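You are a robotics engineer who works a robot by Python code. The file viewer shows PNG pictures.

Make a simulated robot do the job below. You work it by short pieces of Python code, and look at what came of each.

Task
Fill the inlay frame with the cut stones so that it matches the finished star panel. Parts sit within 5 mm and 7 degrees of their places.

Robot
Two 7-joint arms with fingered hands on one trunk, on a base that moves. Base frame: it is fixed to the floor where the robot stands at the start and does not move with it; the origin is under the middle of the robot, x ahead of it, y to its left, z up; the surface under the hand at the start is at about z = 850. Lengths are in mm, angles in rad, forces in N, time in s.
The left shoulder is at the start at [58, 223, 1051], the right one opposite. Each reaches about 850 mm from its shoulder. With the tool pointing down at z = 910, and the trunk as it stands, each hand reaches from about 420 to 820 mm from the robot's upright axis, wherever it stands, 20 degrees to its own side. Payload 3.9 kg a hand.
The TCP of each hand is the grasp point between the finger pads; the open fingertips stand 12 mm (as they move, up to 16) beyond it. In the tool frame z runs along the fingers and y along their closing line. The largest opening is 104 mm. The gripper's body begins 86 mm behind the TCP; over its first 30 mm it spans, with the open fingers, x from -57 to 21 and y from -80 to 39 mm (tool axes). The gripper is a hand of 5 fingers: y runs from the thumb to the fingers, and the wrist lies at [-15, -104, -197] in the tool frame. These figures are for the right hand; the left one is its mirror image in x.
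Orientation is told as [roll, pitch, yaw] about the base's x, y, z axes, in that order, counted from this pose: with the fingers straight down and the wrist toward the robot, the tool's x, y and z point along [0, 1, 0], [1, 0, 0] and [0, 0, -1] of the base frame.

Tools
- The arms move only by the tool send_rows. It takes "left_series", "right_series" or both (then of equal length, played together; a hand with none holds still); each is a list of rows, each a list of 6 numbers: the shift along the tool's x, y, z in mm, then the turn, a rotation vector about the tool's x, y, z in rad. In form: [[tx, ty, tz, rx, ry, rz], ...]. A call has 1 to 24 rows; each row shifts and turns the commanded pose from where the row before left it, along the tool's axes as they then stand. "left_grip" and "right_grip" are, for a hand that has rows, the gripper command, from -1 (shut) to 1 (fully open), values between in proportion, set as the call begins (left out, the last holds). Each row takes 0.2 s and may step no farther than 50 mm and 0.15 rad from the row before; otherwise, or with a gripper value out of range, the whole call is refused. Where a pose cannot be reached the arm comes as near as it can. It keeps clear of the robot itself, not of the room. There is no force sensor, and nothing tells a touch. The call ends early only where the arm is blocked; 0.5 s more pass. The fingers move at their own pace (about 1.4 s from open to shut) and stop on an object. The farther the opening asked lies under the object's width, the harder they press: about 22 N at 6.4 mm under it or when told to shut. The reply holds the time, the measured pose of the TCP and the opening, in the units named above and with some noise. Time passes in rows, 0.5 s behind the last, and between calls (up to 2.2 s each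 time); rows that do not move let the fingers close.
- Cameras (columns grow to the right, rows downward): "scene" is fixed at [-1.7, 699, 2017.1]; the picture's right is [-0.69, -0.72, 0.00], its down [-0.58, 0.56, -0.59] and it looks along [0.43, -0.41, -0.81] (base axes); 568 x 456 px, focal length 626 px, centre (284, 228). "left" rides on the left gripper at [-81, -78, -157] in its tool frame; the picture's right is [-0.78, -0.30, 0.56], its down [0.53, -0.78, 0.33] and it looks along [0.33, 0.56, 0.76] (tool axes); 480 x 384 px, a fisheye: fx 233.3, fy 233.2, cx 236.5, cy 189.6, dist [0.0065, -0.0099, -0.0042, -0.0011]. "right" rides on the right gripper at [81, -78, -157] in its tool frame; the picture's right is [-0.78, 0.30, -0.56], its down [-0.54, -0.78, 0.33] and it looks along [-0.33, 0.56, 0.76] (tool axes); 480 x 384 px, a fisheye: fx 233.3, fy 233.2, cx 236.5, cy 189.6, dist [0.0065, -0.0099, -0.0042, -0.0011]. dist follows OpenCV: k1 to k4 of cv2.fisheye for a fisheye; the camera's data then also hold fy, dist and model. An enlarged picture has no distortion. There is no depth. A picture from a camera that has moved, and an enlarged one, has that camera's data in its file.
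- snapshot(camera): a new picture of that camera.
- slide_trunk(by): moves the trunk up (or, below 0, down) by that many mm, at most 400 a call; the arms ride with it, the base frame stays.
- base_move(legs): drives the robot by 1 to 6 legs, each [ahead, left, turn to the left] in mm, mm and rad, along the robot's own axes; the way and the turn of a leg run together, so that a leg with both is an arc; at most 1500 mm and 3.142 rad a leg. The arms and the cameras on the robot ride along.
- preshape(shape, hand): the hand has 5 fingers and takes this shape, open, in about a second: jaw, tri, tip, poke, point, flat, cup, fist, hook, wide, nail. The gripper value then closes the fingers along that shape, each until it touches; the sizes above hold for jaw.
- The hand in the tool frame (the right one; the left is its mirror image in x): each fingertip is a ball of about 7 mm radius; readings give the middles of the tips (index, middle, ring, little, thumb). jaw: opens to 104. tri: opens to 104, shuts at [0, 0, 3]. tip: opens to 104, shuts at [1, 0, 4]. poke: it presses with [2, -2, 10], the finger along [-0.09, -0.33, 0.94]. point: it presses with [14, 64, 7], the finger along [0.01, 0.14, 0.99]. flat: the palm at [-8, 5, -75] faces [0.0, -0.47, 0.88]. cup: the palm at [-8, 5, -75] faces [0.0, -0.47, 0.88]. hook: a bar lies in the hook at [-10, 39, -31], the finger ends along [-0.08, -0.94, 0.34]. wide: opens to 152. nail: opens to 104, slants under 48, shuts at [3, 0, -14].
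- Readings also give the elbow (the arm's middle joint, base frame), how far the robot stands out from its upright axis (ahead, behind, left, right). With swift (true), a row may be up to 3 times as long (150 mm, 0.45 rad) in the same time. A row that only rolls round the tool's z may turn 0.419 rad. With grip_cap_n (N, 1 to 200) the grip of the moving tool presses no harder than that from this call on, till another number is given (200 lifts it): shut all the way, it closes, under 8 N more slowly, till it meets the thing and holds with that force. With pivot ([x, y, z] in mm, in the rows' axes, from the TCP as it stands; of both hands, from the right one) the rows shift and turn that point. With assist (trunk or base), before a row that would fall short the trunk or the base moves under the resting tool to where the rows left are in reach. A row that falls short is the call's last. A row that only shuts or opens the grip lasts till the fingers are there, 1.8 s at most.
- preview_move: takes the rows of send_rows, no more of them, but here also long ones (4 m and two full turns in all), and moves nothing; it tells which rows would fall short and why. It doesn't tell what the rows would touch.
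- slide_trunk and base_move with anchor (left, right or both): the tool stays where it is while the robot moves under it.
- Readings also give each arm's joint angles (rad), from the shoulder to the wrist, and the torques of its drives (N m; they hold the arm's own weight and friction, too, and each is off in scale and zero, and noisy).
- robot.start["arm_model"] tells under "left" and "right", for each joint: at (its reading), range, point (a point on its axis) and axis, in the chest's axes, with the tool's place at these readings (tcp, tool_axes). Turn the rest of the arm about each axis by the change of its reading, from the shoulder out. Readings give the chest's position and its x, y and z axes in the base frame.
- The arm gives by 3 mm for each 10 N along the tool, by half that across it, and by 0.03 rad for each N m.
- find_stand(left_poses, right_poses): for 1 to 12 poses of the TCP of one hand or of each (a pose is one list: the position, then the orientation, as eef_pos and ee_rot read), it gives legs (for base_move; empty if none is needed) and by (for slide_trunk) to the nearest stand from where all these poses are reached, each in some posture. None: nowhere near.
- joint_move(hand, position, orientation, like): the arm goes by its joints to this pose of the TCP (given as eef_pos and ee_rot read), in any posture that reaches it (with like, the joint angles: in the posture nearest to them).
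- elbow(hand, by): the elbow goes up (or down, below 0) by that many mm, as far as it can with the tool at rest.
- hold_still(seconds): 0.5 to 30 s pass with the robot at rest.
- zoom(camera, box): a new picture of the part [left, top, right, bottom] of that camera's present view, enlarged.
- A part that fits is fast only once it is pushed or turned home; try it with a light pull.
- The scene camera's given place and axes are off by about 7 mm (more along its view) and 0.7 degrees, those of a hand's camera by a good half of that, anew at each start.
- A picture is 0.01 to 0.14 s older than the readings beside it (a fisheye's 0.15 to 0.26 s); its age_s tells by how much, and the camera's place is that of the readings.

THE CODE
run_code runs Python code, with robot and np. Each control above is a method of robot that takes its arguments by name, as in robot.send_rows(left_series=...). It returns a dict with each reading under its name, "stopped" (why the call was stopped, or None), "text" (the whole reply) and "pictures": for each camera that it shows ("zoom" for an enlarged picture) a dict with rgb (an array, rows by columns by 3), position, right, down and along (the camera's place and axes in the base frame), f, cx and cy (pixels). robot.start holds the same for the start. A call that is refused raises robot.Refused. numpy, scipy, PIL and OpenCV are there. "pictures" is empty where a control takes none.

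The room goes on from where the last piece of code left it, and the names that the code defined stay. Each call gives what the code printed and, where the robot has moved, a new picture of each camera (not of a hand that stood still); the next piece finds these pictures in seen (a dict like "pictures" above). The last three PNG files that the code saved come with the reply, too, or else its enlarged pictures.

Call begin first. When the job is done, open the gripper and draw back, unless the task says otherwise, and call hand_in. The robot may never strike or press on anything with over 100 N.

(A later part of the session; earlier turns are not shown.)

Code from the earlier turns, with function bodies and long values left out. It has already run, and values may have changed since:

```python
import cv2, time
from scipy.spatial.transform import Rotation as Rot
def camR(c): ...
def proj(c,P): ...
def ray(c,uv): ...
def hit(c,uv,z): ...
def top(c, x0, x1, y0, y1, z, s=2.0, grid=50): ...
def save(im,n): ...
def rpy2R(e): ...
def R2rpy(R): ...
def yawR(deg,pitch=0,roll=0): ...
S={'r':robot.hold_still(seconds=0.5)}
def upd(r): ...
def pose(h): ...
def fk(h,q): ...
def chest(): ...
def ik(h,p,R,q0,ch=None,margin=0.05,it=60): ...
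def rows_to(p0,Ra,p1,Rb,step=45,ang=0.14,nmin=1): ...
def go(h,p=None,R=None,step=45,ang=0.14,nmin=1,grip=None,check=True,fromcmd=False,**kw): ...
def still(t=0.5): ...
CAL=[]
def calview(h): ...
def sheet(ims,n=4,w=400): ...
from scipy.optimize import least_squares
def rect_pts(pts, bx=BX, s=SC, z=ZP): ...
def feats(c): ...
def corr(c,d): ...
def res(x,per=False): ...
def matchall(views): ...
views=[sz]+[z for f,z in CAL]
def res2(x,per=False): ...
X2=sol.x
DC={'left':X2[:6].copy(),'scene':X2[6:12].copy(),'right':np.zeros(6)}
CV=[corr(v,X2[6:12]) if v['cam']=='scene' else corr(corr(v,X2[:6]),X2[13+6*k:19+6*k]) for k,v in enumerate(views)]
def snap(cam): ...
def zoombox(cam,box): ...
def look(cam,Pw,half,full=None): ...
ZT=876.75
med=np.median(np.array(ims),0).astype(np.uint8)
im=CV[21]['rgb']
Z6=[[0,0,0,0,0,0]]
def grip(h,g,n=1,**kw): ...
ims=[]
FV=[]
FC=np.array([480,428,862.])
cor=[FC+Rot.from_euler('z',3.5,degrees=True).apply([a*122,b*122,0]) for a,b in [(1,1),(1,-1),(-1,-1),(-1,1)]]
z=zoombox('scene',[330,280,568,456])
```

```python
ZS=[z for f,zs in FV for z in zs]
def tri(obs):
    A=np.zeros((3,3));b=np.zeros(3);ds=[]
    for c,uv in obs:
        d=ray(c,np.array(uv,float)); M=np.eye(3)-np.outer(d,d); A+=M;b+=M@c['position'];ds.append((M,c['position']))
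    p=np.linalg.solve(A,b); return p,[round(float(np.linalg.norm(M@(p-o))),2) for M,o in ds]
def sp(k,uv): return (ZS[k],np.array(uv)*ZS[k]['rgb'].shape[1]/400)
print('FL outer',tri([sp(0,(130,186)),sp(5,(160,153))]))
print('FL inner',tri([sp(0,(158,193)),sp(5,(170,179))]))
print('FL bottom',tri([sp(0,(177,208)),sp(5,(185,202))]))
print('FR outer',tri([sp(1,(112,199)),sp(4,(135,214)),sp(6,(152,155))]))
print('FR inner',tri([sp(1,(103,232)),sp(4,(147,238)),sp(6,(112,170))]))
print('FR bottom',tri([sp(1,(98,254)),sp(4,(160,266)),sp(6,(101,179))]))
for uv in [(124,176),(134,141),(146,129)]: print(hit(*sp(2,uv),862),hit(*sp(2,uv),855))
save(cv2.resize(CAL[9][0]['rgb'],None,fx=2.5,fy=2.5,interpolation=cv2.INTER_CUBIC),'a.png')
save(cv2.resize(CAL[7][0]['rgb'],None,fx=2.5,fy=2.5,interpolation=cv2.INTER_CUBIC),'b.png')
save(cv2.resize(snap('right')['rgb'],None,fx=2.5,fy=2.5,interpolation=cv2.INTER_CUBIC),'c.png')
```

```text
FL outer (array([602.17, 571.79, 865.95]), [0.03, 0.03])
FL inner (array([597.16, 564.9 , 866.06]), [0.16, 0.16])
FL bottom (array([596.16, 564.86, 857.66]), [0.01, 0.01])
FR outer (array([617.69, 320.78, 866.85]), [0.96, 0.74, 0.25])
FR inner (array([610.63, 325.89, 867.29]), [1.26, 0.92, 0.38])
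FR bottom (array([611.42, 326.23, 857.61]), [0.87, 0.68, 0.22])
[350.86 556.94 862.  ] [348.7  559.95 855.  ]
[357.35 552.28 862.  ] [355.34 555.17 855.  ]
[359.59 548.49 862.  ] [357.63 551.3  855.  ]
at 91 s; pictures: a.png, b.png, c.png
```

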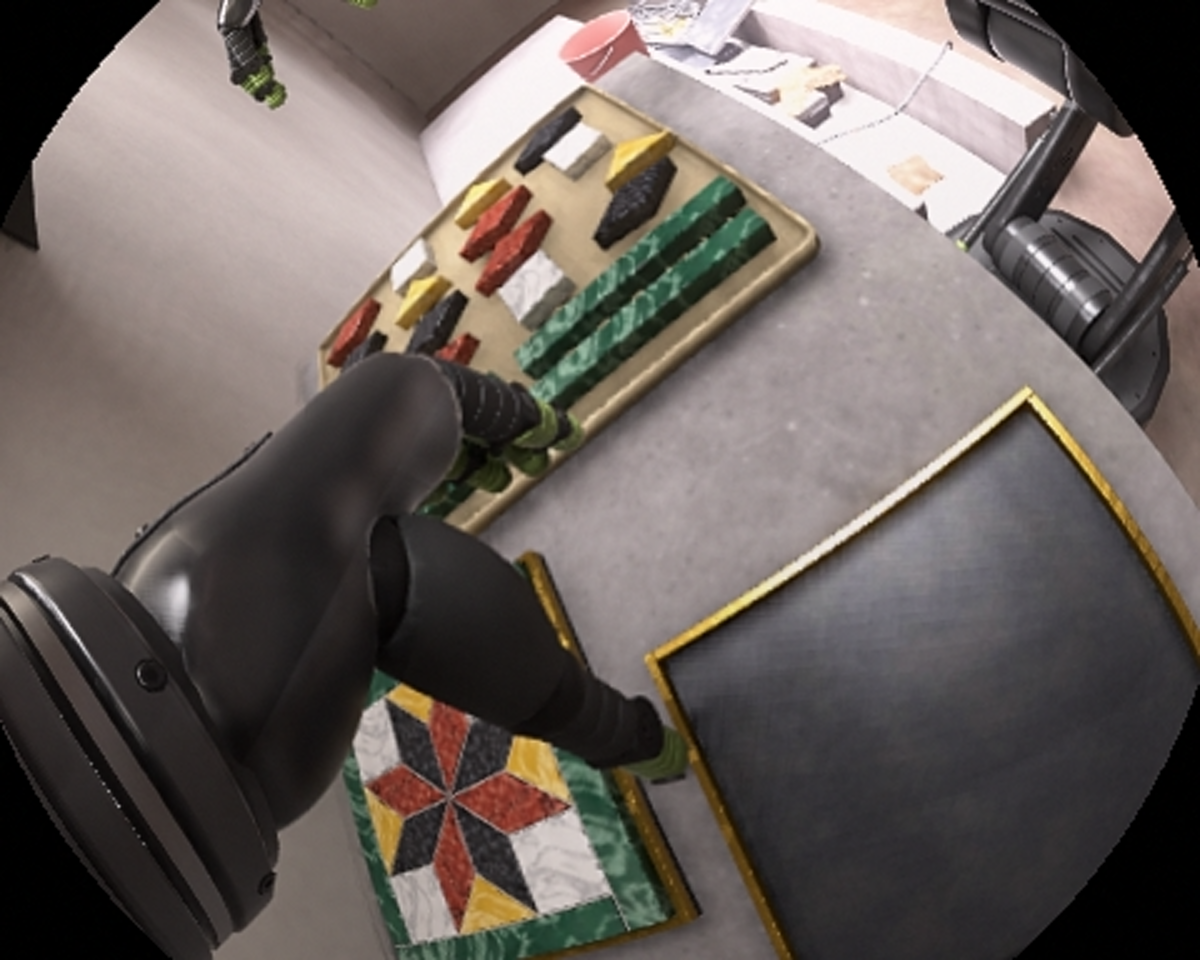

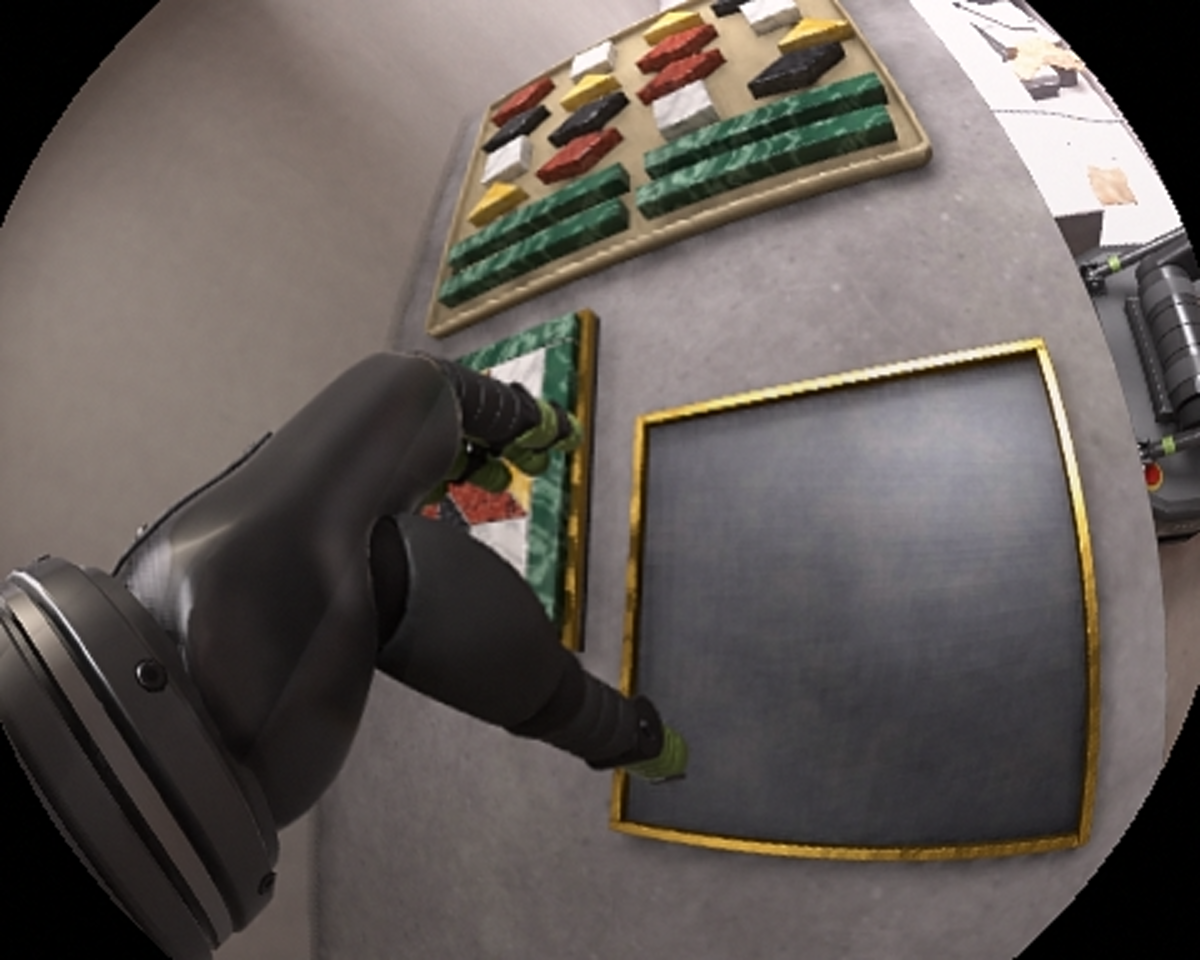

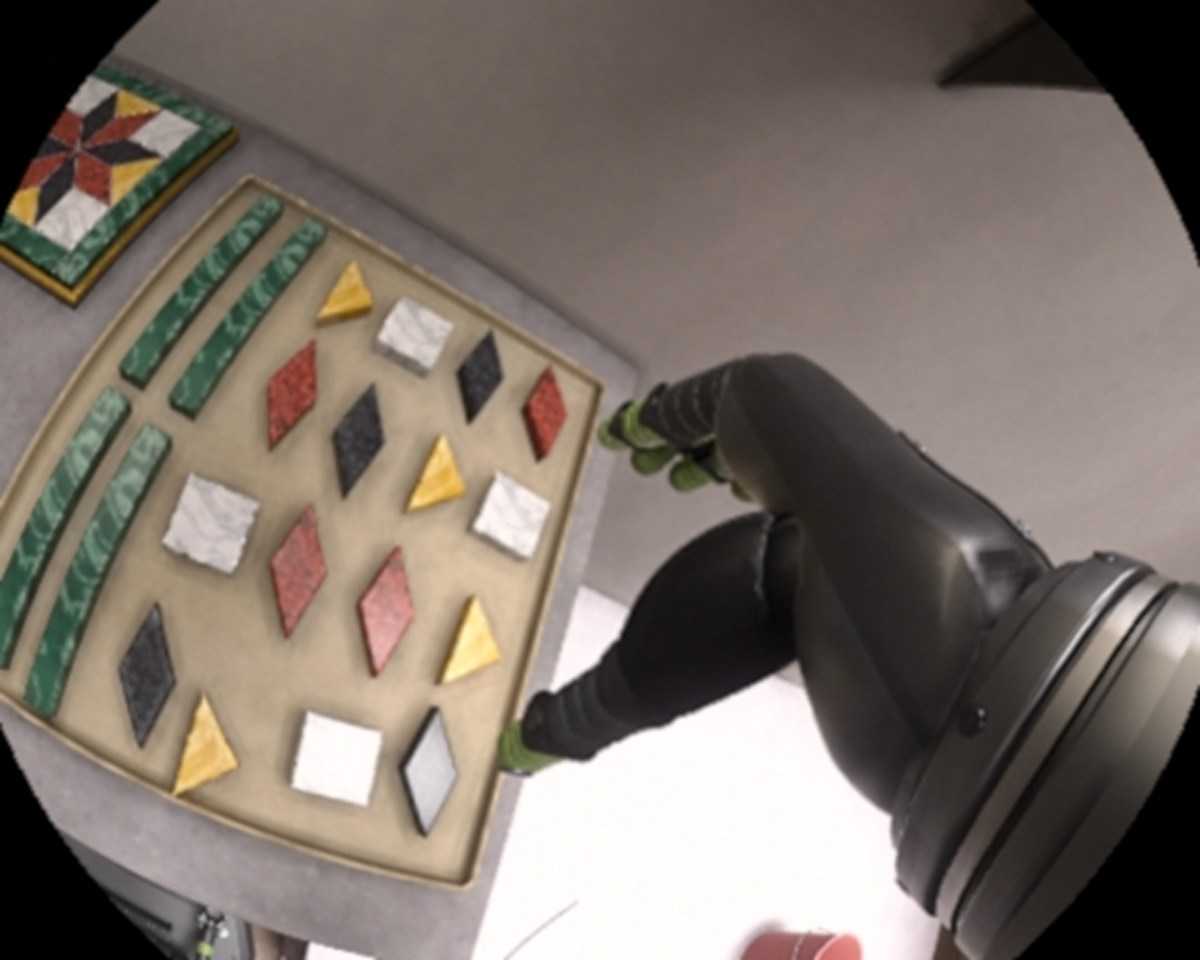

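```python
z=zoombox('scene',[330,280,568,456])
print(hit(z,np.array([[220,170],[300,240],[208,198],[5,400]],float),0))
for zz in [200,300,400]: print(zz,hit(z,np.array([[255,100],[350,170]],float),zz))
go('left',(520,440,1020),yawR(10))
go('right',(440,-200,1000),yawR(35,25)); still(); c1=snap('right')
save(cv2.resize(c1['rgb'],None,fx=2.5,fy=2.5,interpolation=cv2.INTER_CUBIC),'a.png')
save(top(c1,-500,600,-700,600,0,0.8,100),'b.png')
print(S['r']['text'])
```

```text
[[ 392.46 -326.71    0.  ]
 [ 242.6  -323.11    0.  ]
 [ 375.95 -278.75   -0.  ]
 [ 376.13  149.83    0.  ]]
200 [[ 387.38 -342.85  200.  ]
 [ 233.42 -350.33  200.  ]]
300 [[ 365.96 -285.63  300.  ]
 [ 220.44 -292.7   300.  ]]
400 [[ 344.54 -228.4   400.  ]
 [ 207.46 -235.06  400.  ]]
time: 98.2
left_eef_pos: [519.9, 440.4, 1019.5]
left_ee_rot: [-0.003, 0.002, 0.176]
left_opening: 98.0
left_shape: tri
left_fingertips: [[-9.2, 58.7, 2.4], [8.9, 59.1, 3.8], [24.9, -7.5, -54.5], [36.1, -8.3, -61.5], [0.2, -60.4, 0.6]]
left_joint angles: [1.955, 1.295, -1.297, 1.698, 1.346, -1.492, 0.546]
left_joint torques: [9.47, -2.07, 7.58, 0.7, -0.43, 0.59, -0.12]
left_elbow: [162.8, 531.8, 1080.5]
right_eef_pos: [437.0, -200.5, 1000.3]
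right_ee_rot: [-0.002, 0.433, 0.61]
right_opening: 103.7
right_shape: jaw
right_fingertips: [[6.2, 57.5, 3.3], [-11.7, 59.0, 4.0], [-27.7, 59.0, 0.0], [-43.1, 56.8, -19.1], [0.2, -58.6, 2.1]]
right_joint angles: [1.874, 0.824, -1.18, 1.833, -1.436, 1.824, -2.705]
right_joint torques: [14.6, -0.51, 5.4, -0.58, 0.02, -0.23, -0.06]
right_elbow: [291.8, -452.6, 1090.2]
trunk travel left (down, up): [-175.0, 216.0]
robot x, y, heading: [2.8, -1.1, 0.001]
stands out: [595.0, 424.0, 599.0, 525.0]
chest position: [19.8, 1.5, 1057.0]
chest axes: [[0.9857, -0.0001, -0.1684], [0.0, 1.0, -0.0009], [0.1684, 0.0009, 0.9857]]
at 98 s; pictures: scene, right, left, a.png, b.png
```

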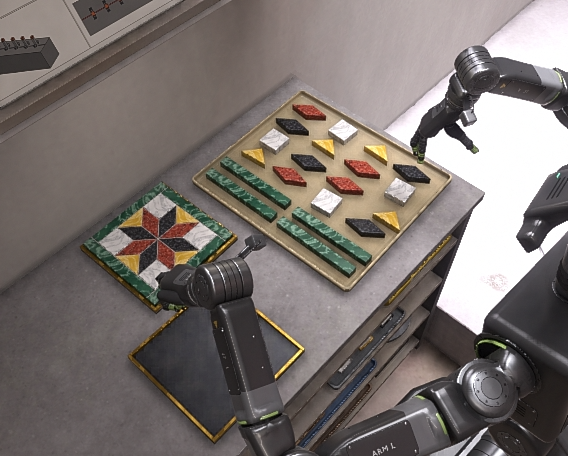

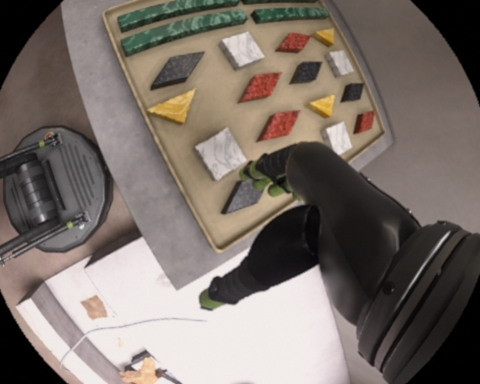

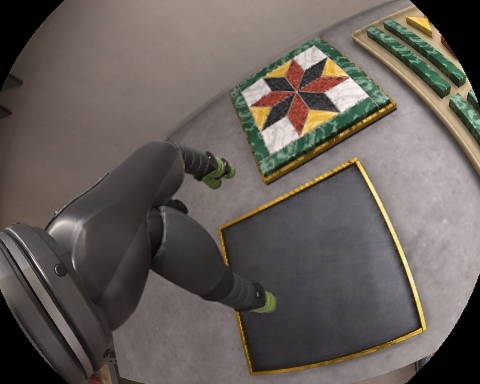

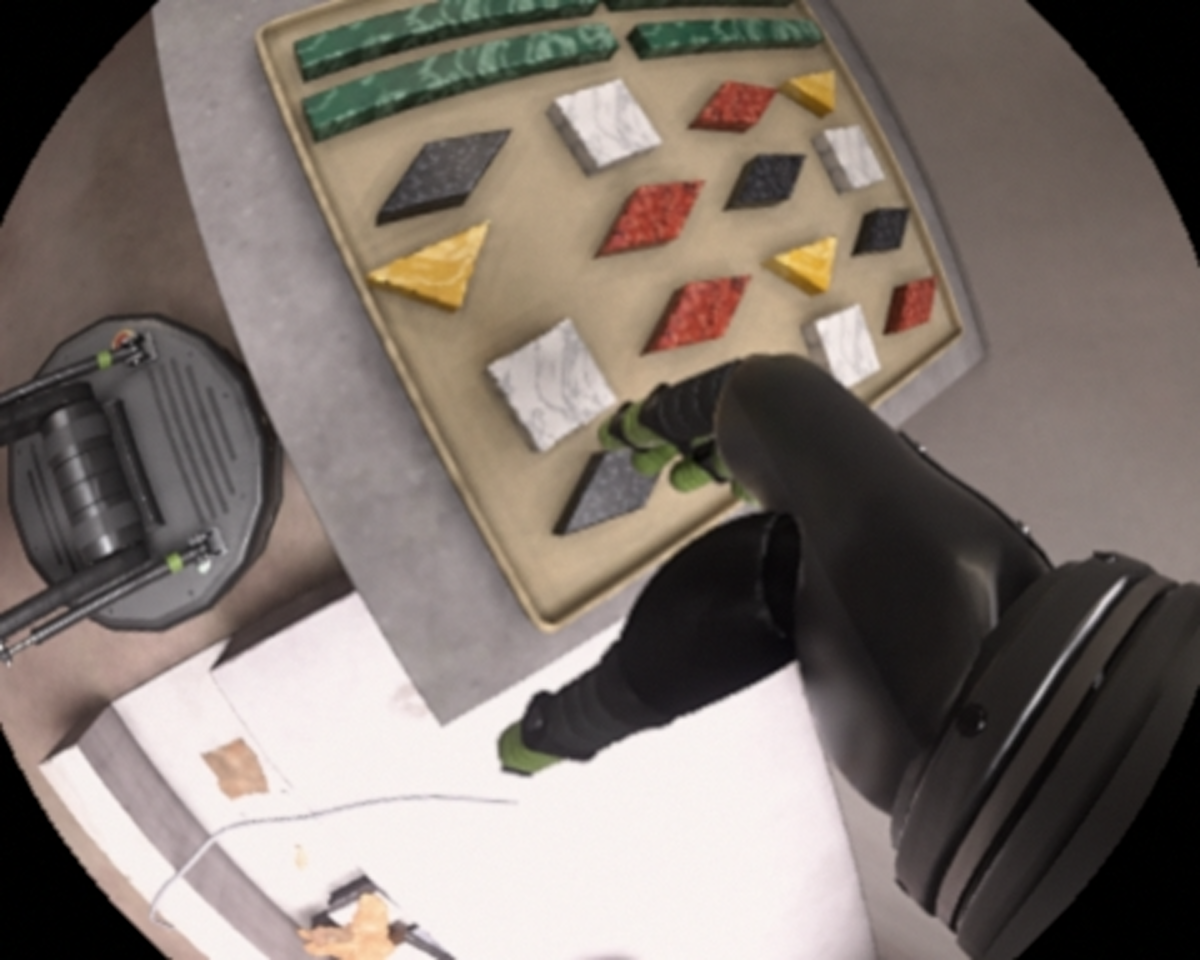

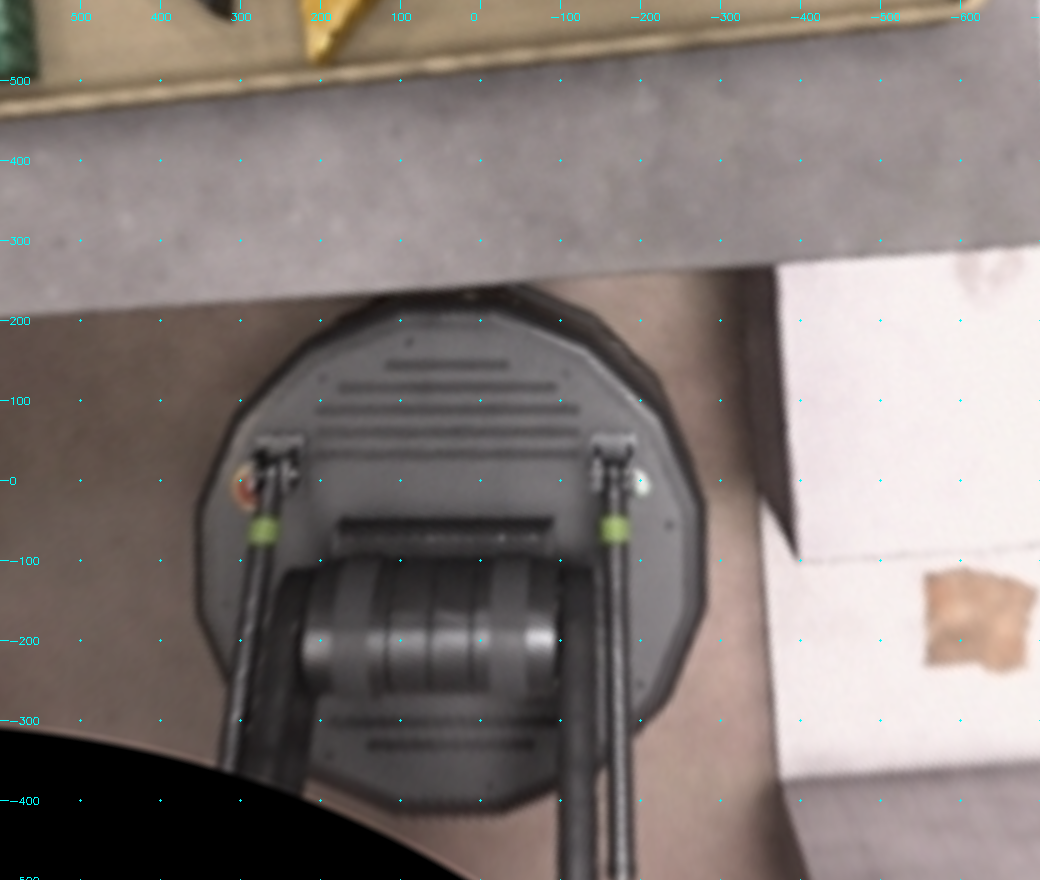

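```python
go('right',(520,-200,1120),yawR(20)); go('left',(520,440,1120),yawR(10))
TR=[]
def rec(): r=S['r']; TR.append((r['chest position'],r['chest axes'])); print(r['chest position'],r['chest axes'][0],r['trunk travel left (down, up)'],r['left_eef_pos'],r['right_eef_pos'],r['stands out'])
rec()
for i in range(3):
    upd(robot.slide_trunk(by=-50)); rec()
```

```text
[19.1, 0.6, 1061.1] [0.9867, 0.0, -0.1624] [-175.0, 216.0] [520.8, 438.5, 1119.0] [523.9, -201.3, 1118.7] [603.0, 422.0, 580.0, 520.0]
[41.1, 0.4, 1007.8] [0.9705, -0.0001, -0.241] [-129.0, 262.0] [518.6, 439.8, 1071.9] [519.6, -200.8, 1069.9] [598.0, 438.0, 571.0, 521.0]
[70.7, 1.0, 947.8] [0.9407, -0.0002, -0.3394] [-79.0, 312.0] [518.6, 439.7, 1021.6] [519.4, -202.1, 1020.6] [598.0, 451.0, 582.0, 521.0]
[100.6, 0.6, 883.6] [0.895, -0.0003, -0.4462] [-29.0, 362.0] [518.4, 439.3, 970.4] [519.8, -201.1, 970.8] [598.0, 461.0, 591.0, 518.0]
at 107 s; pictures: scene, right, left
```

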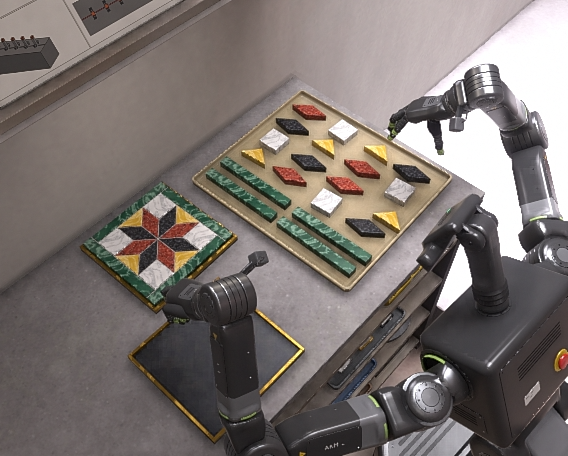

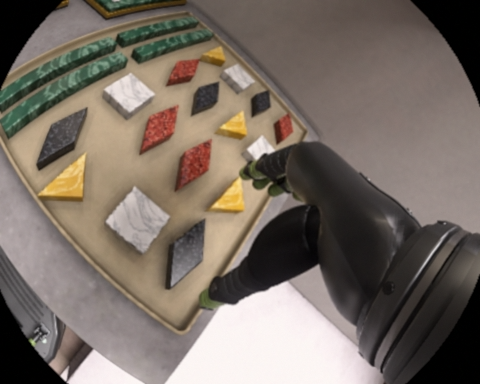

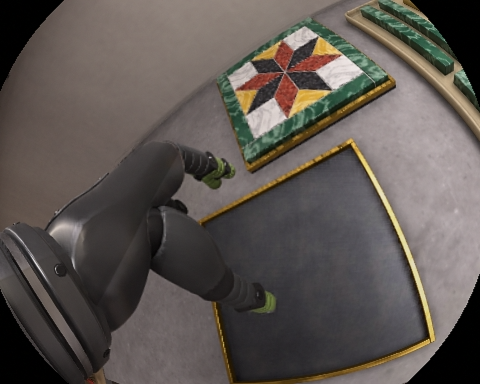

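```python
upd(robot.slide_trunk(by=75)); rec()
sc=snap('scene')
TZ=[look('scene',(x,y,870),115,sc) for x in (520,740) for y in (60,-150)]
def mosaic(cs,bx,z,s,grid=50):
    out=None
    for c in cs:
        im=top(c,*bx,z,s,0)
        if out is None: out=im
        else:
            m=cv2.erode((out.sum(2)>0).astype(np.uint8),np.ones((5,5)))==0; out[m]=im[m]
    x0,x1,y0,y1=bx
    if grid:
        for x in np.arange(np.ceil(x0/grid)*grid,x1,grid):
            r=int((x1-x)*s); cv2.putText(out,str(int(x)),(2,r+4),0,0.4,(0,255,255),1)
            for y in np.arange(np.ceil(y0/grid)*grid,y1,grid): cv2.circle(out,(int((y1-y)*s),r),1,(0,255,255),-1)
        for y in np.arange(np.ceil(y0/grid)*grid,y1,grid): cv2.putText(out,str(int(y)),(int((y1-y)*s)-10,12),0,0.4,(0,255,255),1)
    return out
save(mosaic(TZ+[sc],(370,920,-290,230),873,2),'a.png')
```

```text
[58.9, 0.9, 976.4] [0.9558, -0.0002, -0.294] [-104.0, 287.0] [522.1, 439.8, 1042.1] [523.2, -201.4, 1042.1] [603.0, 444.0, 576.0, 518.0]
at 110 s; pictures: scene, right, left, a.png
```

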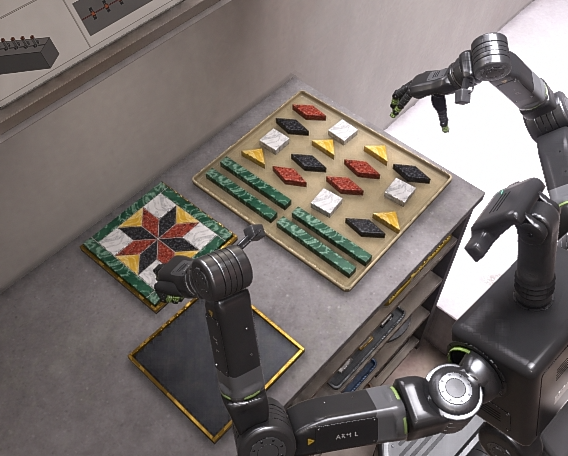

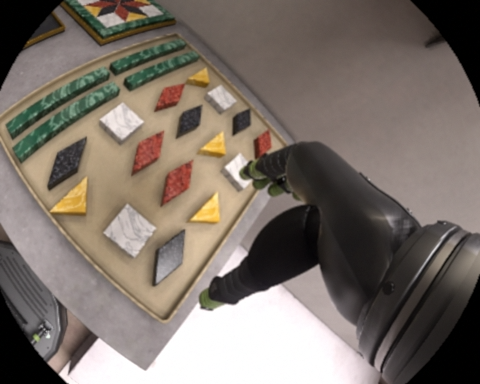

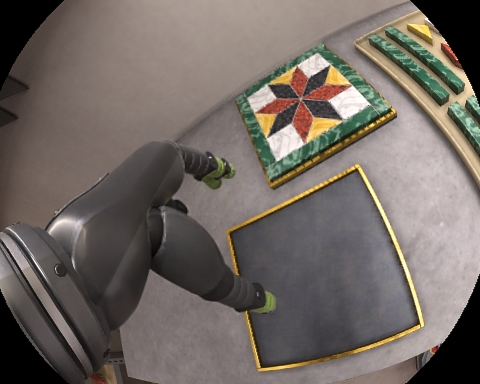

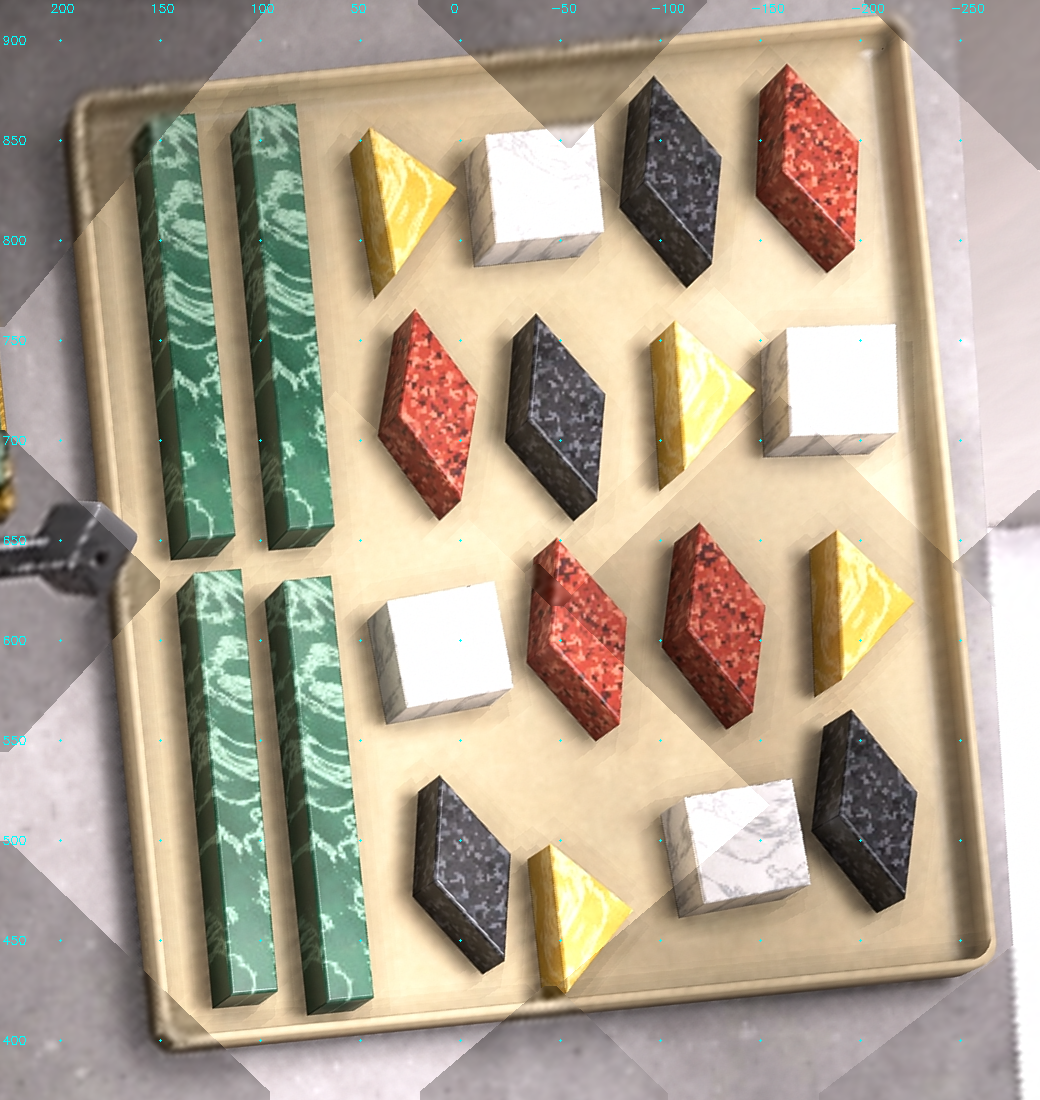

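```python
from scipy.ndimage import map_coordinates, gaussian_filter1d
def w2(p): p=np.array(p,float); return np.array([920-p[1]/2,230-p[0]/2])
ST={}
def ang(v): return float(np.degrees(np.arctan2(v[1],v[0])))
for n,a,b in [('R1',(415,310),(461,503)),('K1',(536,315),(597,502)),('K2',(654,77),(712,264)),('R2',(787,65),(854,249)),('R3',(556,538),(620,724)),('R4',(700,523),(753,712)),('K3',(439,776),(504,960)),('K4',(851,710),(905,898)),('B1',(172,115),(212,536)),('B2',(272,105),(311,526)),('B3',(218,571),(253,992)),('B4',(308,577),(349,999))]:
    a,b=w2(a),w2(b); ST[n]=np.r_[(a+b)/2,873,ang(a-b)]
for n,q in [('S1',[(486,134),(594,123),(604,231),(497,241)]),('S2',[(788,326),(896,324),(898,432),(790,435)]),('S3',[(386,601),(493,582),(512,687),(406,707)]),('S4',[(685,796),(792,780),(810,885),(703,902)])]:
    q=np.array([w2(p) for p in q]); ST[n]=np.r_[q.mean(0),873,ang(q[0]+q[1]-q[2]-q[3])]
for n,q in [('T1',[(371,128),(395,275),(456,188)]),('T2',[(676,321),(684,470),(755,391)]),('T3',[(836,530),(842,680),(914,602)]),('T4',[(551,844),(566,993),(632,911)])]:
    q=np.array([w2(p) for p in q]); ST[n]=np.r_[q.mean(0),873,ang(q[2]-(q[0]+q[1])/2)]
DIM={'R':53.3,'S':54.0,'T':37.6,'BL':211.3,'BW':23.7,'H':19.0}
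def kind(n): return 'R' if n[0] in 'RK' else n[0]
def poly(k,D=None):
    D=D or DIM
    if k=='R': a=D['R']*np.cos(np.pi/8);b=D['R']*np.sin(np.pi/8); return np.array([[a,0],[0,b],[-a,0],[0,-b]])
    if k=='S': a=D['S']/2; return np.array([[a,-a],[a,a],[-a,a],[-a,-a]])
    if k=='T': h=D['T']; return np.array([[2*h/3,0],[-h/3,h],[-h/3,-h]])
    if k=='B': a=D['BL']/2;b=D['BW']/2; return np.array([[a,-b],[a,b],[-a,b],[-a,-b]])
def T4(s):
    T=np.eye(4); T[:3,3]=s[:3]; T[:3,:3]=Rot.from_euler('z',s[3],degrees=True).as_matrix()
    if len(s)>4: T[:3,:3]=Rot.from_euler('xy',s[4:6],degrees=True).as_matrix()@T[:3,:3]
    return T
def verts(k,s,D=None):
    D=D or DIM; T=T4(s); q=poly(k,D)
    return np.c_[q,np.zeros(len(q))]@T[:3,:3].T+T[:3,3], np.c_[q,np.full(len(q),-D['H'])]@T[:3,:3].T+T[:3,3]
def edges(k,s,c,D=None,bottom=True):
    tp,bt=verts(k,s,D); n=len(tp); E={}
    for i in range(n):
        a,b=tp[i],tp[(i+1)%n]; nr=np.cross(b-a,tp[0]-bt[0]); nr/=np.linalg.norm(nr)
        v=c['position']-(a+b)/2; vis=nr@v/np.linalg.norm(v)
        E[('t',i)]=(a,b,vis)
        if bottom: E[('b',i)]=(bt[i],bt[(i+1)%n],vis)
    return E
def meas_edge(c,a,b,rng,seglen=14,trim=2.5):
    L=np.linalg.norm(b-a); ns=max(1,int(round((L-2*trim)/seglen))); out=[]
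    im=c['rgb']; H,W=im.shape[:2]
    for j in range(ns):
        t=(trim+(L-2*trim)*(j+np.linspace(0,1,24))/ns)/L
        Pq=a+np.outer(t,b-a); uv=proj(c,Pq); d=uv[-1]-uv[0]; ln=np.linalg.norm(d)
        if ln<3: continue
        nr=np.array([-d[1],d[0]])/ln
        ppm=c['f']/((Pq[12]-c['position'])@c['along']); r=max(2.5,rng*ppm)
        o=np.arange(-r-2,r+2.01,0.25); g=uv[:,None,:]+o[None,:,None]*nr-0.5
        if g[...,0].min()<1 or g[...,1].min()<1 or g[...,0].max()>W-2 or g[...,1].max()>H-2: continue
        pr=cv2.remap(im,g[...,0].astype(np.float32),g[...,1].astype(np.float32),cv2.INTER_LINEAR).astype(float)
        pr=np.median(pr,0)*0.5+pr.mean(0)*0.5
        gr=np.linalg.norm(gaussian_filter1d(pr,3,axis=0,order=1),axis=1)*4
        w=gr*np.exp(-0.5*(o/r)**2)*(np.abs(o)<=r); i=int(np.argmax(w))
        while 0<i<len(o)-1 and max(gr[i-1],gr[i+1])>gr[i]: i+= 1 if gr[i+1]>gr[i-1] else -1
        if i<=0 or i>=len(o)-1: continue
        out.append((t.mean(),proj(c,a+t.mean()*(b-a))+o[i]*nr,nr,gr[i],ppm))
    return out
def fit_edges(efun,x0,cams,rngs=(4,2,1,0.8),prior=None,minstr=5,sel=None):
    x=np.array(x0,float)
    for rng in rngs:
        M=[]
        for ci,c in enumerate(cams):
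            for key,(a,b,vis) in efun(x,c).items():
                if key[-2]=='b' and vis<0.15: continue
                if key[-2]=='t' and -0.02<vis<0.15: continue
                for t,uv,nr,g,ppm in meas_edge(c,a,b,rng):
                    if g>minstr and (sel is None or sel(c,key,uv)): M.append((ci,key,t,uv,nr,min(1,g/25)*(0.5 if key[-2]=='b' else 1),ppm))
        def f(x,raw=False):
            E=[efun(x,c) for c in cams]
            r=np.array([(proj(cams[ci],E[ci][k][0]*(1-t)+E[ci][k][1]*t)-uv)@nr/ppm*(1 if raw else w) for ci,k,t,uv,nr,w,ppm in M])
            if raw: return r
            return np.r_[r,(x-x0)*prior] if prior is not None else r
        x=least_squares(f,x,loss='cauchy',f_scale=max(0.15,rng/8),diff_step=None,x_scale=1.0).x
    r=f(x,True)
    return x,dict(n=len(r),inl=int((np.abs(r)<0.4).sum()),med=float(np.median(np.abs(r))),M=M,r=r)
def draw(c,items,sc=1.5,bottom=False):
    im=cv2.resize(c['rgb'],None,fx=sc,fy=sc,interpolation=cv2.INTER_CUBIC)
    for k,s in items:
        for key,(a,b,vis) in edges(k,s,c).items():
            if key[0]=='b' and (vis<0 or not bottom): continue
            for t in np.linspace(0,1,int(np.linalg.norm(b-a)/2.5)+2):
                u=proj(c,a+t*(b-a))*sc-0.5
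                if np.abs(u).max()<5000: cv2.circle(im,(int(u[0]*16),int(u[1]*16)),12,(0,255,255),-1,cv2.LINE_AA,4)
    return im
DV=[]
for p,yw in [((470,140,960),-20),((480,100,950),-55),((560,120,960),10)]:
    go('left',p,yawR(yw)); still(); f=snap('left')
    DV.append({n:look('left',ST[n][:3],hf,f) for n,hf in [('K3',65),('S3',55),('T4',55),('B4',115)] if 30<proj(f,ST[n][:3])[0]<450 and 30<proj(f,ST[n][:3])[1]<354})
save(sheet([draw(z,[(kind(n),ST[n])],1,True) for d in DV for n,z in d.items()],4,420),'a.png')
```

```text
at 121 s; pictures: scene, left, a.png
```

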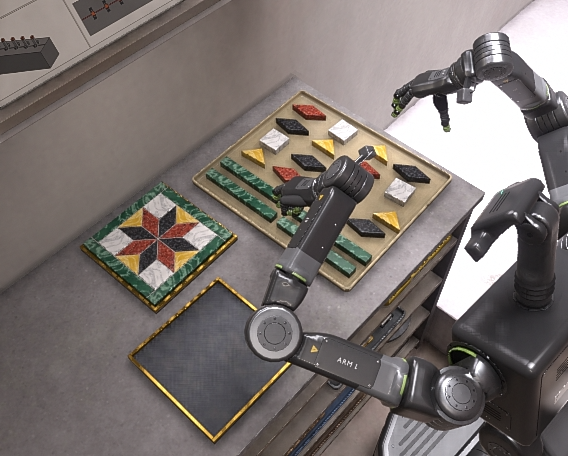

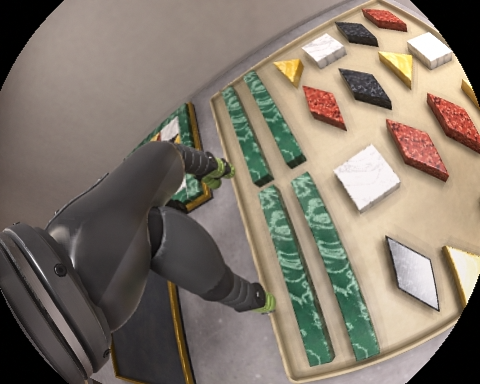

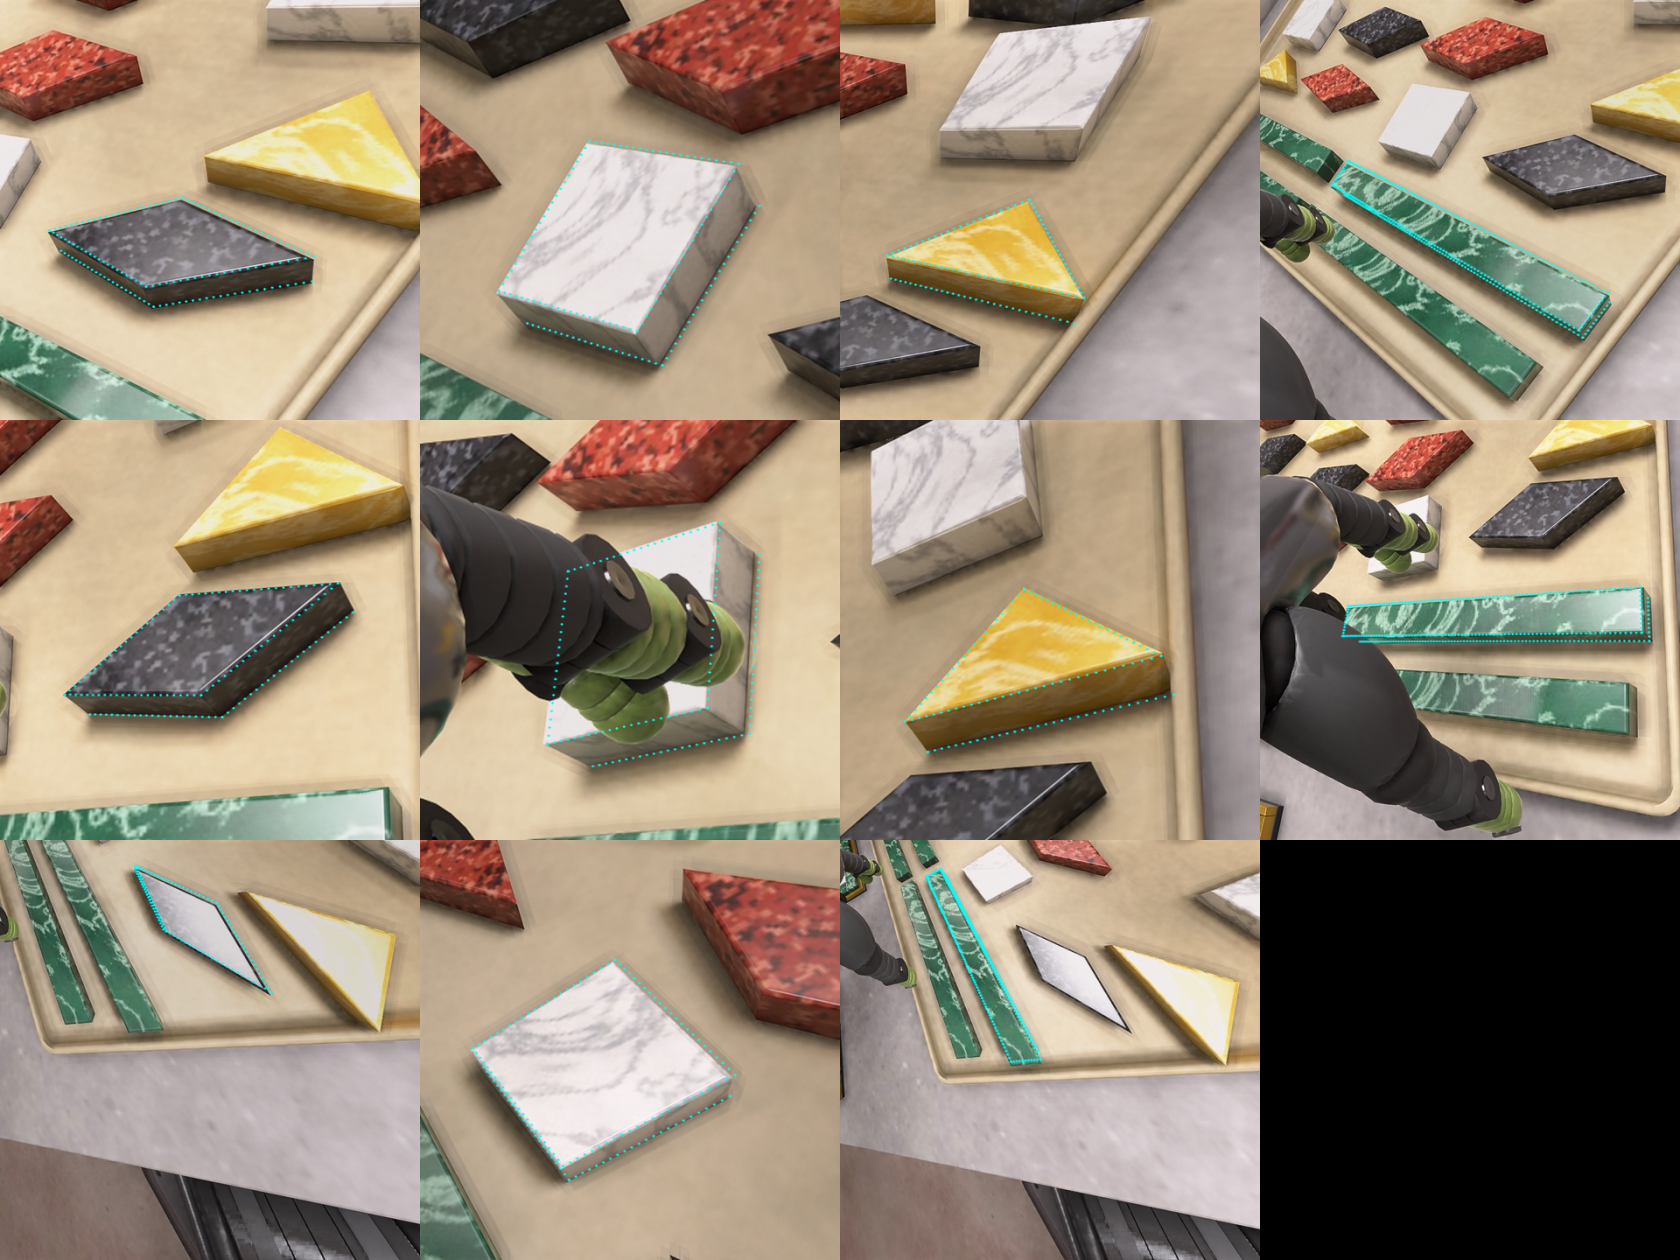

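```python
for n,keys in [('K3',['R']),('S3',['S']),('T4',['T']),('B4',['BL','BW'])]:
    cams=[d[n] for d in DV if n in d]+[look('scene',ST[n][:3],70 if n[0]!='B' else 120)][:0]
    if n=='S3': cams=[cams[0],cams[2]]
    def ef(x,c):
        D=dict(DIM); D['H']=x[4]
        for i,k in enumerate(keys): D[k]=x[5+i]
        return edges(kind(n),x[:4],c,D)
    x,info=fit_edges(ef,np.r_[ST[n],DIM['H'],[DIM[k] for k in keys]],cams,(2,1.2,0.8))
    print(n,x,info['n'],info['inl'],info['med'])
    for c in cams:
        x,info=fit_edges(ef,x,[c],(1.2,0.8),prior=np.r_[0,0,10,0,0,np.zeros(len(keys))]); print('   ',x,info['n'],info['inl'],info['med'])
def reach(h,p,R,ch,seeds=None):
    best=None
    sd=seeds or [[1.7,1.0,-1.1,1.4,1.3,-1.5,0.3],[1.8,0.7,-0.9,0.8,1.6,-1.5,-1.0],[1.8,1.0,-1.4,1.6,1.0,-1.7,1.5]] if h=='left' else [[1.87,0.82,-1.18,1.8,-1.43,1.8,-2.7],[2.03,0.476,-1.119,1.388,-1.937,1.78,-2.34],[1.8,0.7,-1.0,1.0,1.5,-1.5,1.0],[1.8,0.7,-1.0,1.0,1.5,-1.5,0]]
    for q0 in sd:
        q,e=ik(h,np.array(p,float),R,q0,ch,it=40)
        if e==0: return q
    return None
CH=[(np.array(p),np.array(a).T) for p,a in TR]
for n,s in ST.items():
    k=kind(n); yw={'R':[s[3]-67.5,s[3]+67.5],'S':[s[3],s[3]-90,s[3]+90],'T':[s[3],s[3]+180],'B':[s[3]-90,s[3]+90]}[k]
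    print(n,s,[(round(y),''.join(h[0].upper() if reach(h,[s[0],s[1],880],yawR(y),CH[ci]) is not None else '.' for ci in (1,2) for h in ('left','right'))) for y in yw])
```

```text
K3 [483.67  -3.59 878.3   19.41  20.66  51.22] 42 27 0.21898554614111632
    [483.54  -3.24 878.3   19.42  21.    50.44] 18 15 0.04357540983922869
    [483.79  -3.78 878.3   19.52  20.76  50.68] 18 18 0.043556546824498915
    [ 493.84  -29.66  878.3  -159.74   22.59   22.35] 1 1 1.6595368290520267e-06
S3 [596.64   6.8  874.26  10.41  16.97  54.19] 39 37 0.08716383145163976
    [596.69   6.86 874.26  10.47  16.93  54.24] 23 23 0.07059191756708273
    [596.67   6.57 874.26  10.49  18.58  53.95] 12 11 0.021414248702464278
T4 [458.24 -54.31 882.55 -83.75  17.06  36.62] 32 31 0.07356674293013812
    [458.24 -54.35 882.55 -83.78  17.09  36.48] 16 15 0.018450708444945025
    [458.28 -54.29 882.55 -83.73  17.07  36.8 ] 16 15 0.028590480333368074
B4 [524.28  66.85 875.88   5.84  24.98 209.67  21.95] 82 65 0.15909662937534297
    [   8160.63  -76916.95     875.88       5.88      -0.41     115.51 -154700.44] 24 22 0.10459073200378476
numpy/_core/fromnumeric.py:3860: RuntimeWarning: Mean of empty slice.
  return _methods._mean(a, axis=axis, dtype=dtype,
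numpy/_core/_methods.py:144: RuntimeWarning: invalid value encountered in scalar divide
  ret = ret.dtype.type(ret / rcount)
    [   8160.63  -76916.95     875.88       5.88      -0.41     115.51 -154700.44] 0 0 nan
    [   8160.63  -76916.95     875.88       5.88      -0.41     115.51 -154700.44] 0 0 nan
R1 [716.75  11.   873.    13.41] [(-54, 'L.L.'), (81, '....')]
K1 [715.75 -53.25 873.    18.07] [(-49, 'LRLR'), (86, '....')]
K2 [ 834.75 -111.5   873.     17.23] [(-50, '....'), (85, '....')]
R2 [ 841.5  -180.25  873.     20.01] [(-47, '....'), (88, '....')]
R3 [604.5  -64.   873.    18.99] [(-49, 'LRLR'), (86, '.R.R')]
R4 [ 611.25 -133.25  873.     15.66] [(-52, 'LRLR'), (83, '.R.R')]
K3 [486.    -5.75 873.    19.46] [(-48, 'LRLR'), (87, 'LRLR')]
K4 [ 518.   -209.    873.     16.03] [(-51, 'LRLR'), (84, '.R.R')]
B1 [757.25 134.   873.     5.43] [(-85, '....'), (95, '....')]
B2 [762.25  84.25 873.     5.29] [(-85, '....'), (95, '....')]
B3 [529.25 112.25 873.     4.75] [(-85, 'L.L.'), (95, 'LRLR')]
B4 [526.    65.75 873.     5.55] [(-84, 'LRLR'), (96, 'LRLR')]
S1 [828.88 -42.62 873.     5.58] [(6, '....'), (-84, '....'), (96, '....')]
S2 [ 730.38 -191.5   873.      1.06] [(1, '.R.R'), (-89, '....'), (91, '....')]
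S3 [597.88   5.38 873.    10.47] [(10, 'LRLR'), (-80, 'LRLR'), (100, '.R.R')]
S4 [ 499.62 -143.75  873.      9.68] [(10, 'LRLR'), (-80, 'LRLR'), (100, '.R.R')]
T1 [821.5   26.33 873.   -79.52] [(-80, '....'), (100, '....')]
T2 [ 723.   -122.5   873.    -86.57] [(-87, '....'), (93, '....')]
T3 [ 618.   -202.    873.    -87.71] [(-88, '.R.R'), (92, '.R.R')]
T4 [462.   -61.5  873.   -84.17] [(-84, 'LRLR'), (96, 'LRLR')]
at 128 s; pictures: 256_zoom.png, 258_zoom.png, 260_zoom.png
```

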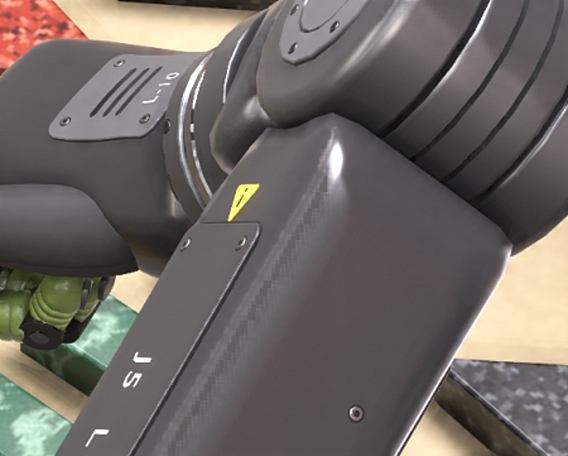

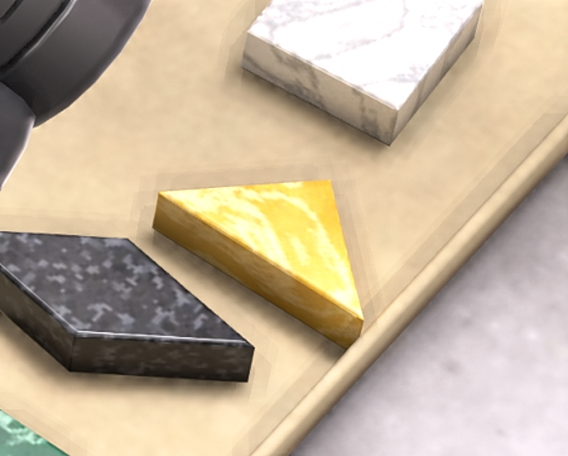

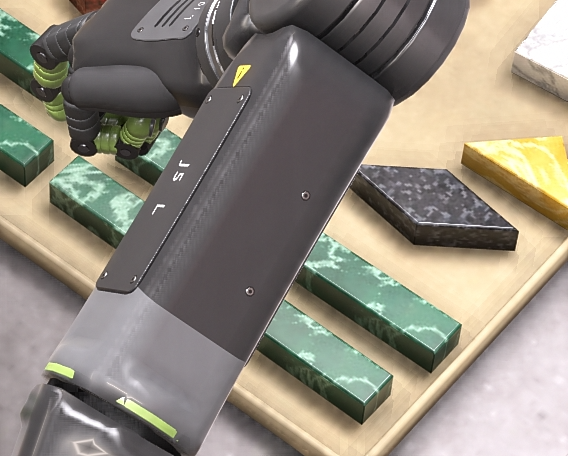

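```python
RS=5.0; RH=125
def patch(c,T,x0,x1,y0,y1,s):
    xs=x0+(np.arange(int(round((x1-x0)*s)))+.5)/s; ys=y0+(np.arange(int(round((y1-y0)*s)))+.5)/s
    Xg,Yg=np.meshgrid(xs,ys,indexing='ij'); Pw=np.stack([Xg,Yg,0*Xg],-1)@T[:3,:3].T+T[:3,3]
    uv=proj(c,Pw).astype(np.float32)-0.5; H,W=c['rgb'].shape[:2]
    ok=(uv[...,0]>1)&(uv[...,1]>1)&(uv[...,0]<W-2)&(uv[...,1]<H-2)&((Pw-c['position'])@c['along']>0)
    return cv2.remap(c['rgb'],uv[...,0],uv[...,1],cv2.INTER_CUBIC),ok
use=[0,2,6,7,12,13,16,17,18,20,22]
def panimg(x,s=RS):
    L=[patch(CV[k],T4([x[0],x[1],ZT,x[2]]),-RH,RH,-RH,RH,s) for k in use]
    A=np.array([np.where(ok[...,None],im,np.nan) for im,ok in L],np.float32); return np.nan_to_num(np.nanmedian(A,0))
px=np.array([920-553/4,500-571/4,5.69])
for it in range(2):
    im=panimg(px,4); g=cv2.cvtColor(im.astype(np.uint8),cv2.COLOR_RGB2GRAY).astype(np.float32)
    m=np.zeros(g.shape,np.uint8); m[130:-130,130:-130]=1
    W=np.eye(2,3,dtype=np.float32); cc,W=cv2.findTransformECC(g,np.ascontiguousarray(g[::-1,::-1]),W,cv2.MOTION_TRANSLATION,(3,100,1e-6),m,5)
    d=-np.array([W[1,2],W[0,2]])/2/4; px[:2]+=T4([0,0,0,px[2]])[:2,:2]@d; print(cc,d,px)
im=panimg(px)
A=np.median(np.array([np.rot90(im,k) for k in range(4)]),0)
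# grout lines: far bar inner joint, centre joints
gg=A.mean(2)
def prof(r0,r1,c0,c1):
    f=lambda v:int((v+RH)*RS); p=gg[f(r0):f(r1),f(c0):f(c1)].mean(1); return (np.arange(f(r0),f(r1))+.5)/RS-RH,p
for c0,c1 in [(15,25),(25,35),(38,48)]:
    o,p=prof(-3,3,c0,c1); w=np.clip(p-np.median(p),0,None)**2; print('centre joint',c0,(o*w).sum()/w.sum(),p.round())
o,p=prof(90,97,-30,30);print(np.c_[o,p].T)
o,p=prof(36,42,60,80);print(np.c_[o,p].T)
o,p=prof(115,121,-60,60);print(np.c_[o,p].T)
save(A[::-1,::-1].astype(np.uint8),'a.png')
```

```text
0.9429809253045881 [-0.22  0.  ] [781.53 357.23   5.69]
0.9426630028067692 [0. 0.] [781.53 357.23   5.69]
centre joint 15 0.007001847233640271 [ 54.  53.  54.  52.  49.  43.  39.  37.  40.  45.  65.  95. 128. 158. 174. 178. 156. 129.  98.  80.  70.  70.  72.  77.  80.  81.  81.  79.  77.  75.]
centre joint 25 0.022374707011937722 [ 59.  60.  62.  59.  55.  49.  44.  39.  37.  44.  71. 103. 136. 162. 175. 178. 165. 140. 113.  95.  87.  84.  87.  91.  94.  95.  95.  94.  94.  96.]
centre joint 38 -0.002812198929538684 [ 55.  56.  55.  53.  48.  42.  36.  31.  31.  46.  73. 107. 136. 159. 174. 176. 155. 133. 110.  93.  84.  84.  86.  89.  91.  91.  90.  89.  89.  89.]
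[[ 90.1   90.3   90.5   90.7   90.9   91.1   91.3   91.5   91.7   91.9   92.1   92.3   92.5   92.7   92.9   93.1   93.3   93.5   93.7   93.9   94.1   94.3
   94.5   94.7   94.9   95.1   95.3   95.5   95.7   95.9   96.1   96.3   96.5   96.7   96.9 ]
 [172.33 172.25 172.11 172.24 172.62 172.82 172.94 172.72 172.1  170.99 169.69 166.6  160.2  152.17 147.72 149.08 152.61 155.67 157.42 148.09 131.14 103.08
   76.94  73.23  78.21  86.91  95.09 102.37 108.12 111.62 112.93 112.55 111.06 108.58 105.85]]
[[ 36.1   36.3   36.5   36.7   36.9   37.1   37.3   37.5   37.7   37.9   38.1   38.3   38.5   38.7   38.9   39.1   39.3   39.5   39.7   39.9   40.1   40.3
   40.5   40.7   40.9   41.1   41.3   41.5   41.7   41.9 ]
 [102.61 102.43 102.72 101.15  97.08  91.22  85.06  79.99  85.66 103.7  126.46 147.72 163.64 174.39 176.31 169.63 164.44 165.42 171.45 181.28 191.88 201.49
  208.32 211.97 213.35 212.98 212.18 211.58 211.17 210.89]]
[[115.1  115.3  115.5  115.7  115.9  116.1  116.3  116.5  116.7  116.9  117.1  117.3  117.5  117.7  117.9  118.1  118.3  118.5  118.7  118.9  119.1  119.3
  119.5  119.7  119.9  120.1  120.3  120.5  120.7  120.9 ]
 [ 86.24  86.22  86.21  86.47  86.87  87.13  87.16  86.66  85.46  84.43  83.84  83.74  84.54  86.26  87.36  85.49  82.53  81.83  81.78  82.85  85.98  89.31
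   90.42  90.46  89.96  89.56  89.85  91.    92.69  94.95]]
at 128 s; pictures: a.png
```

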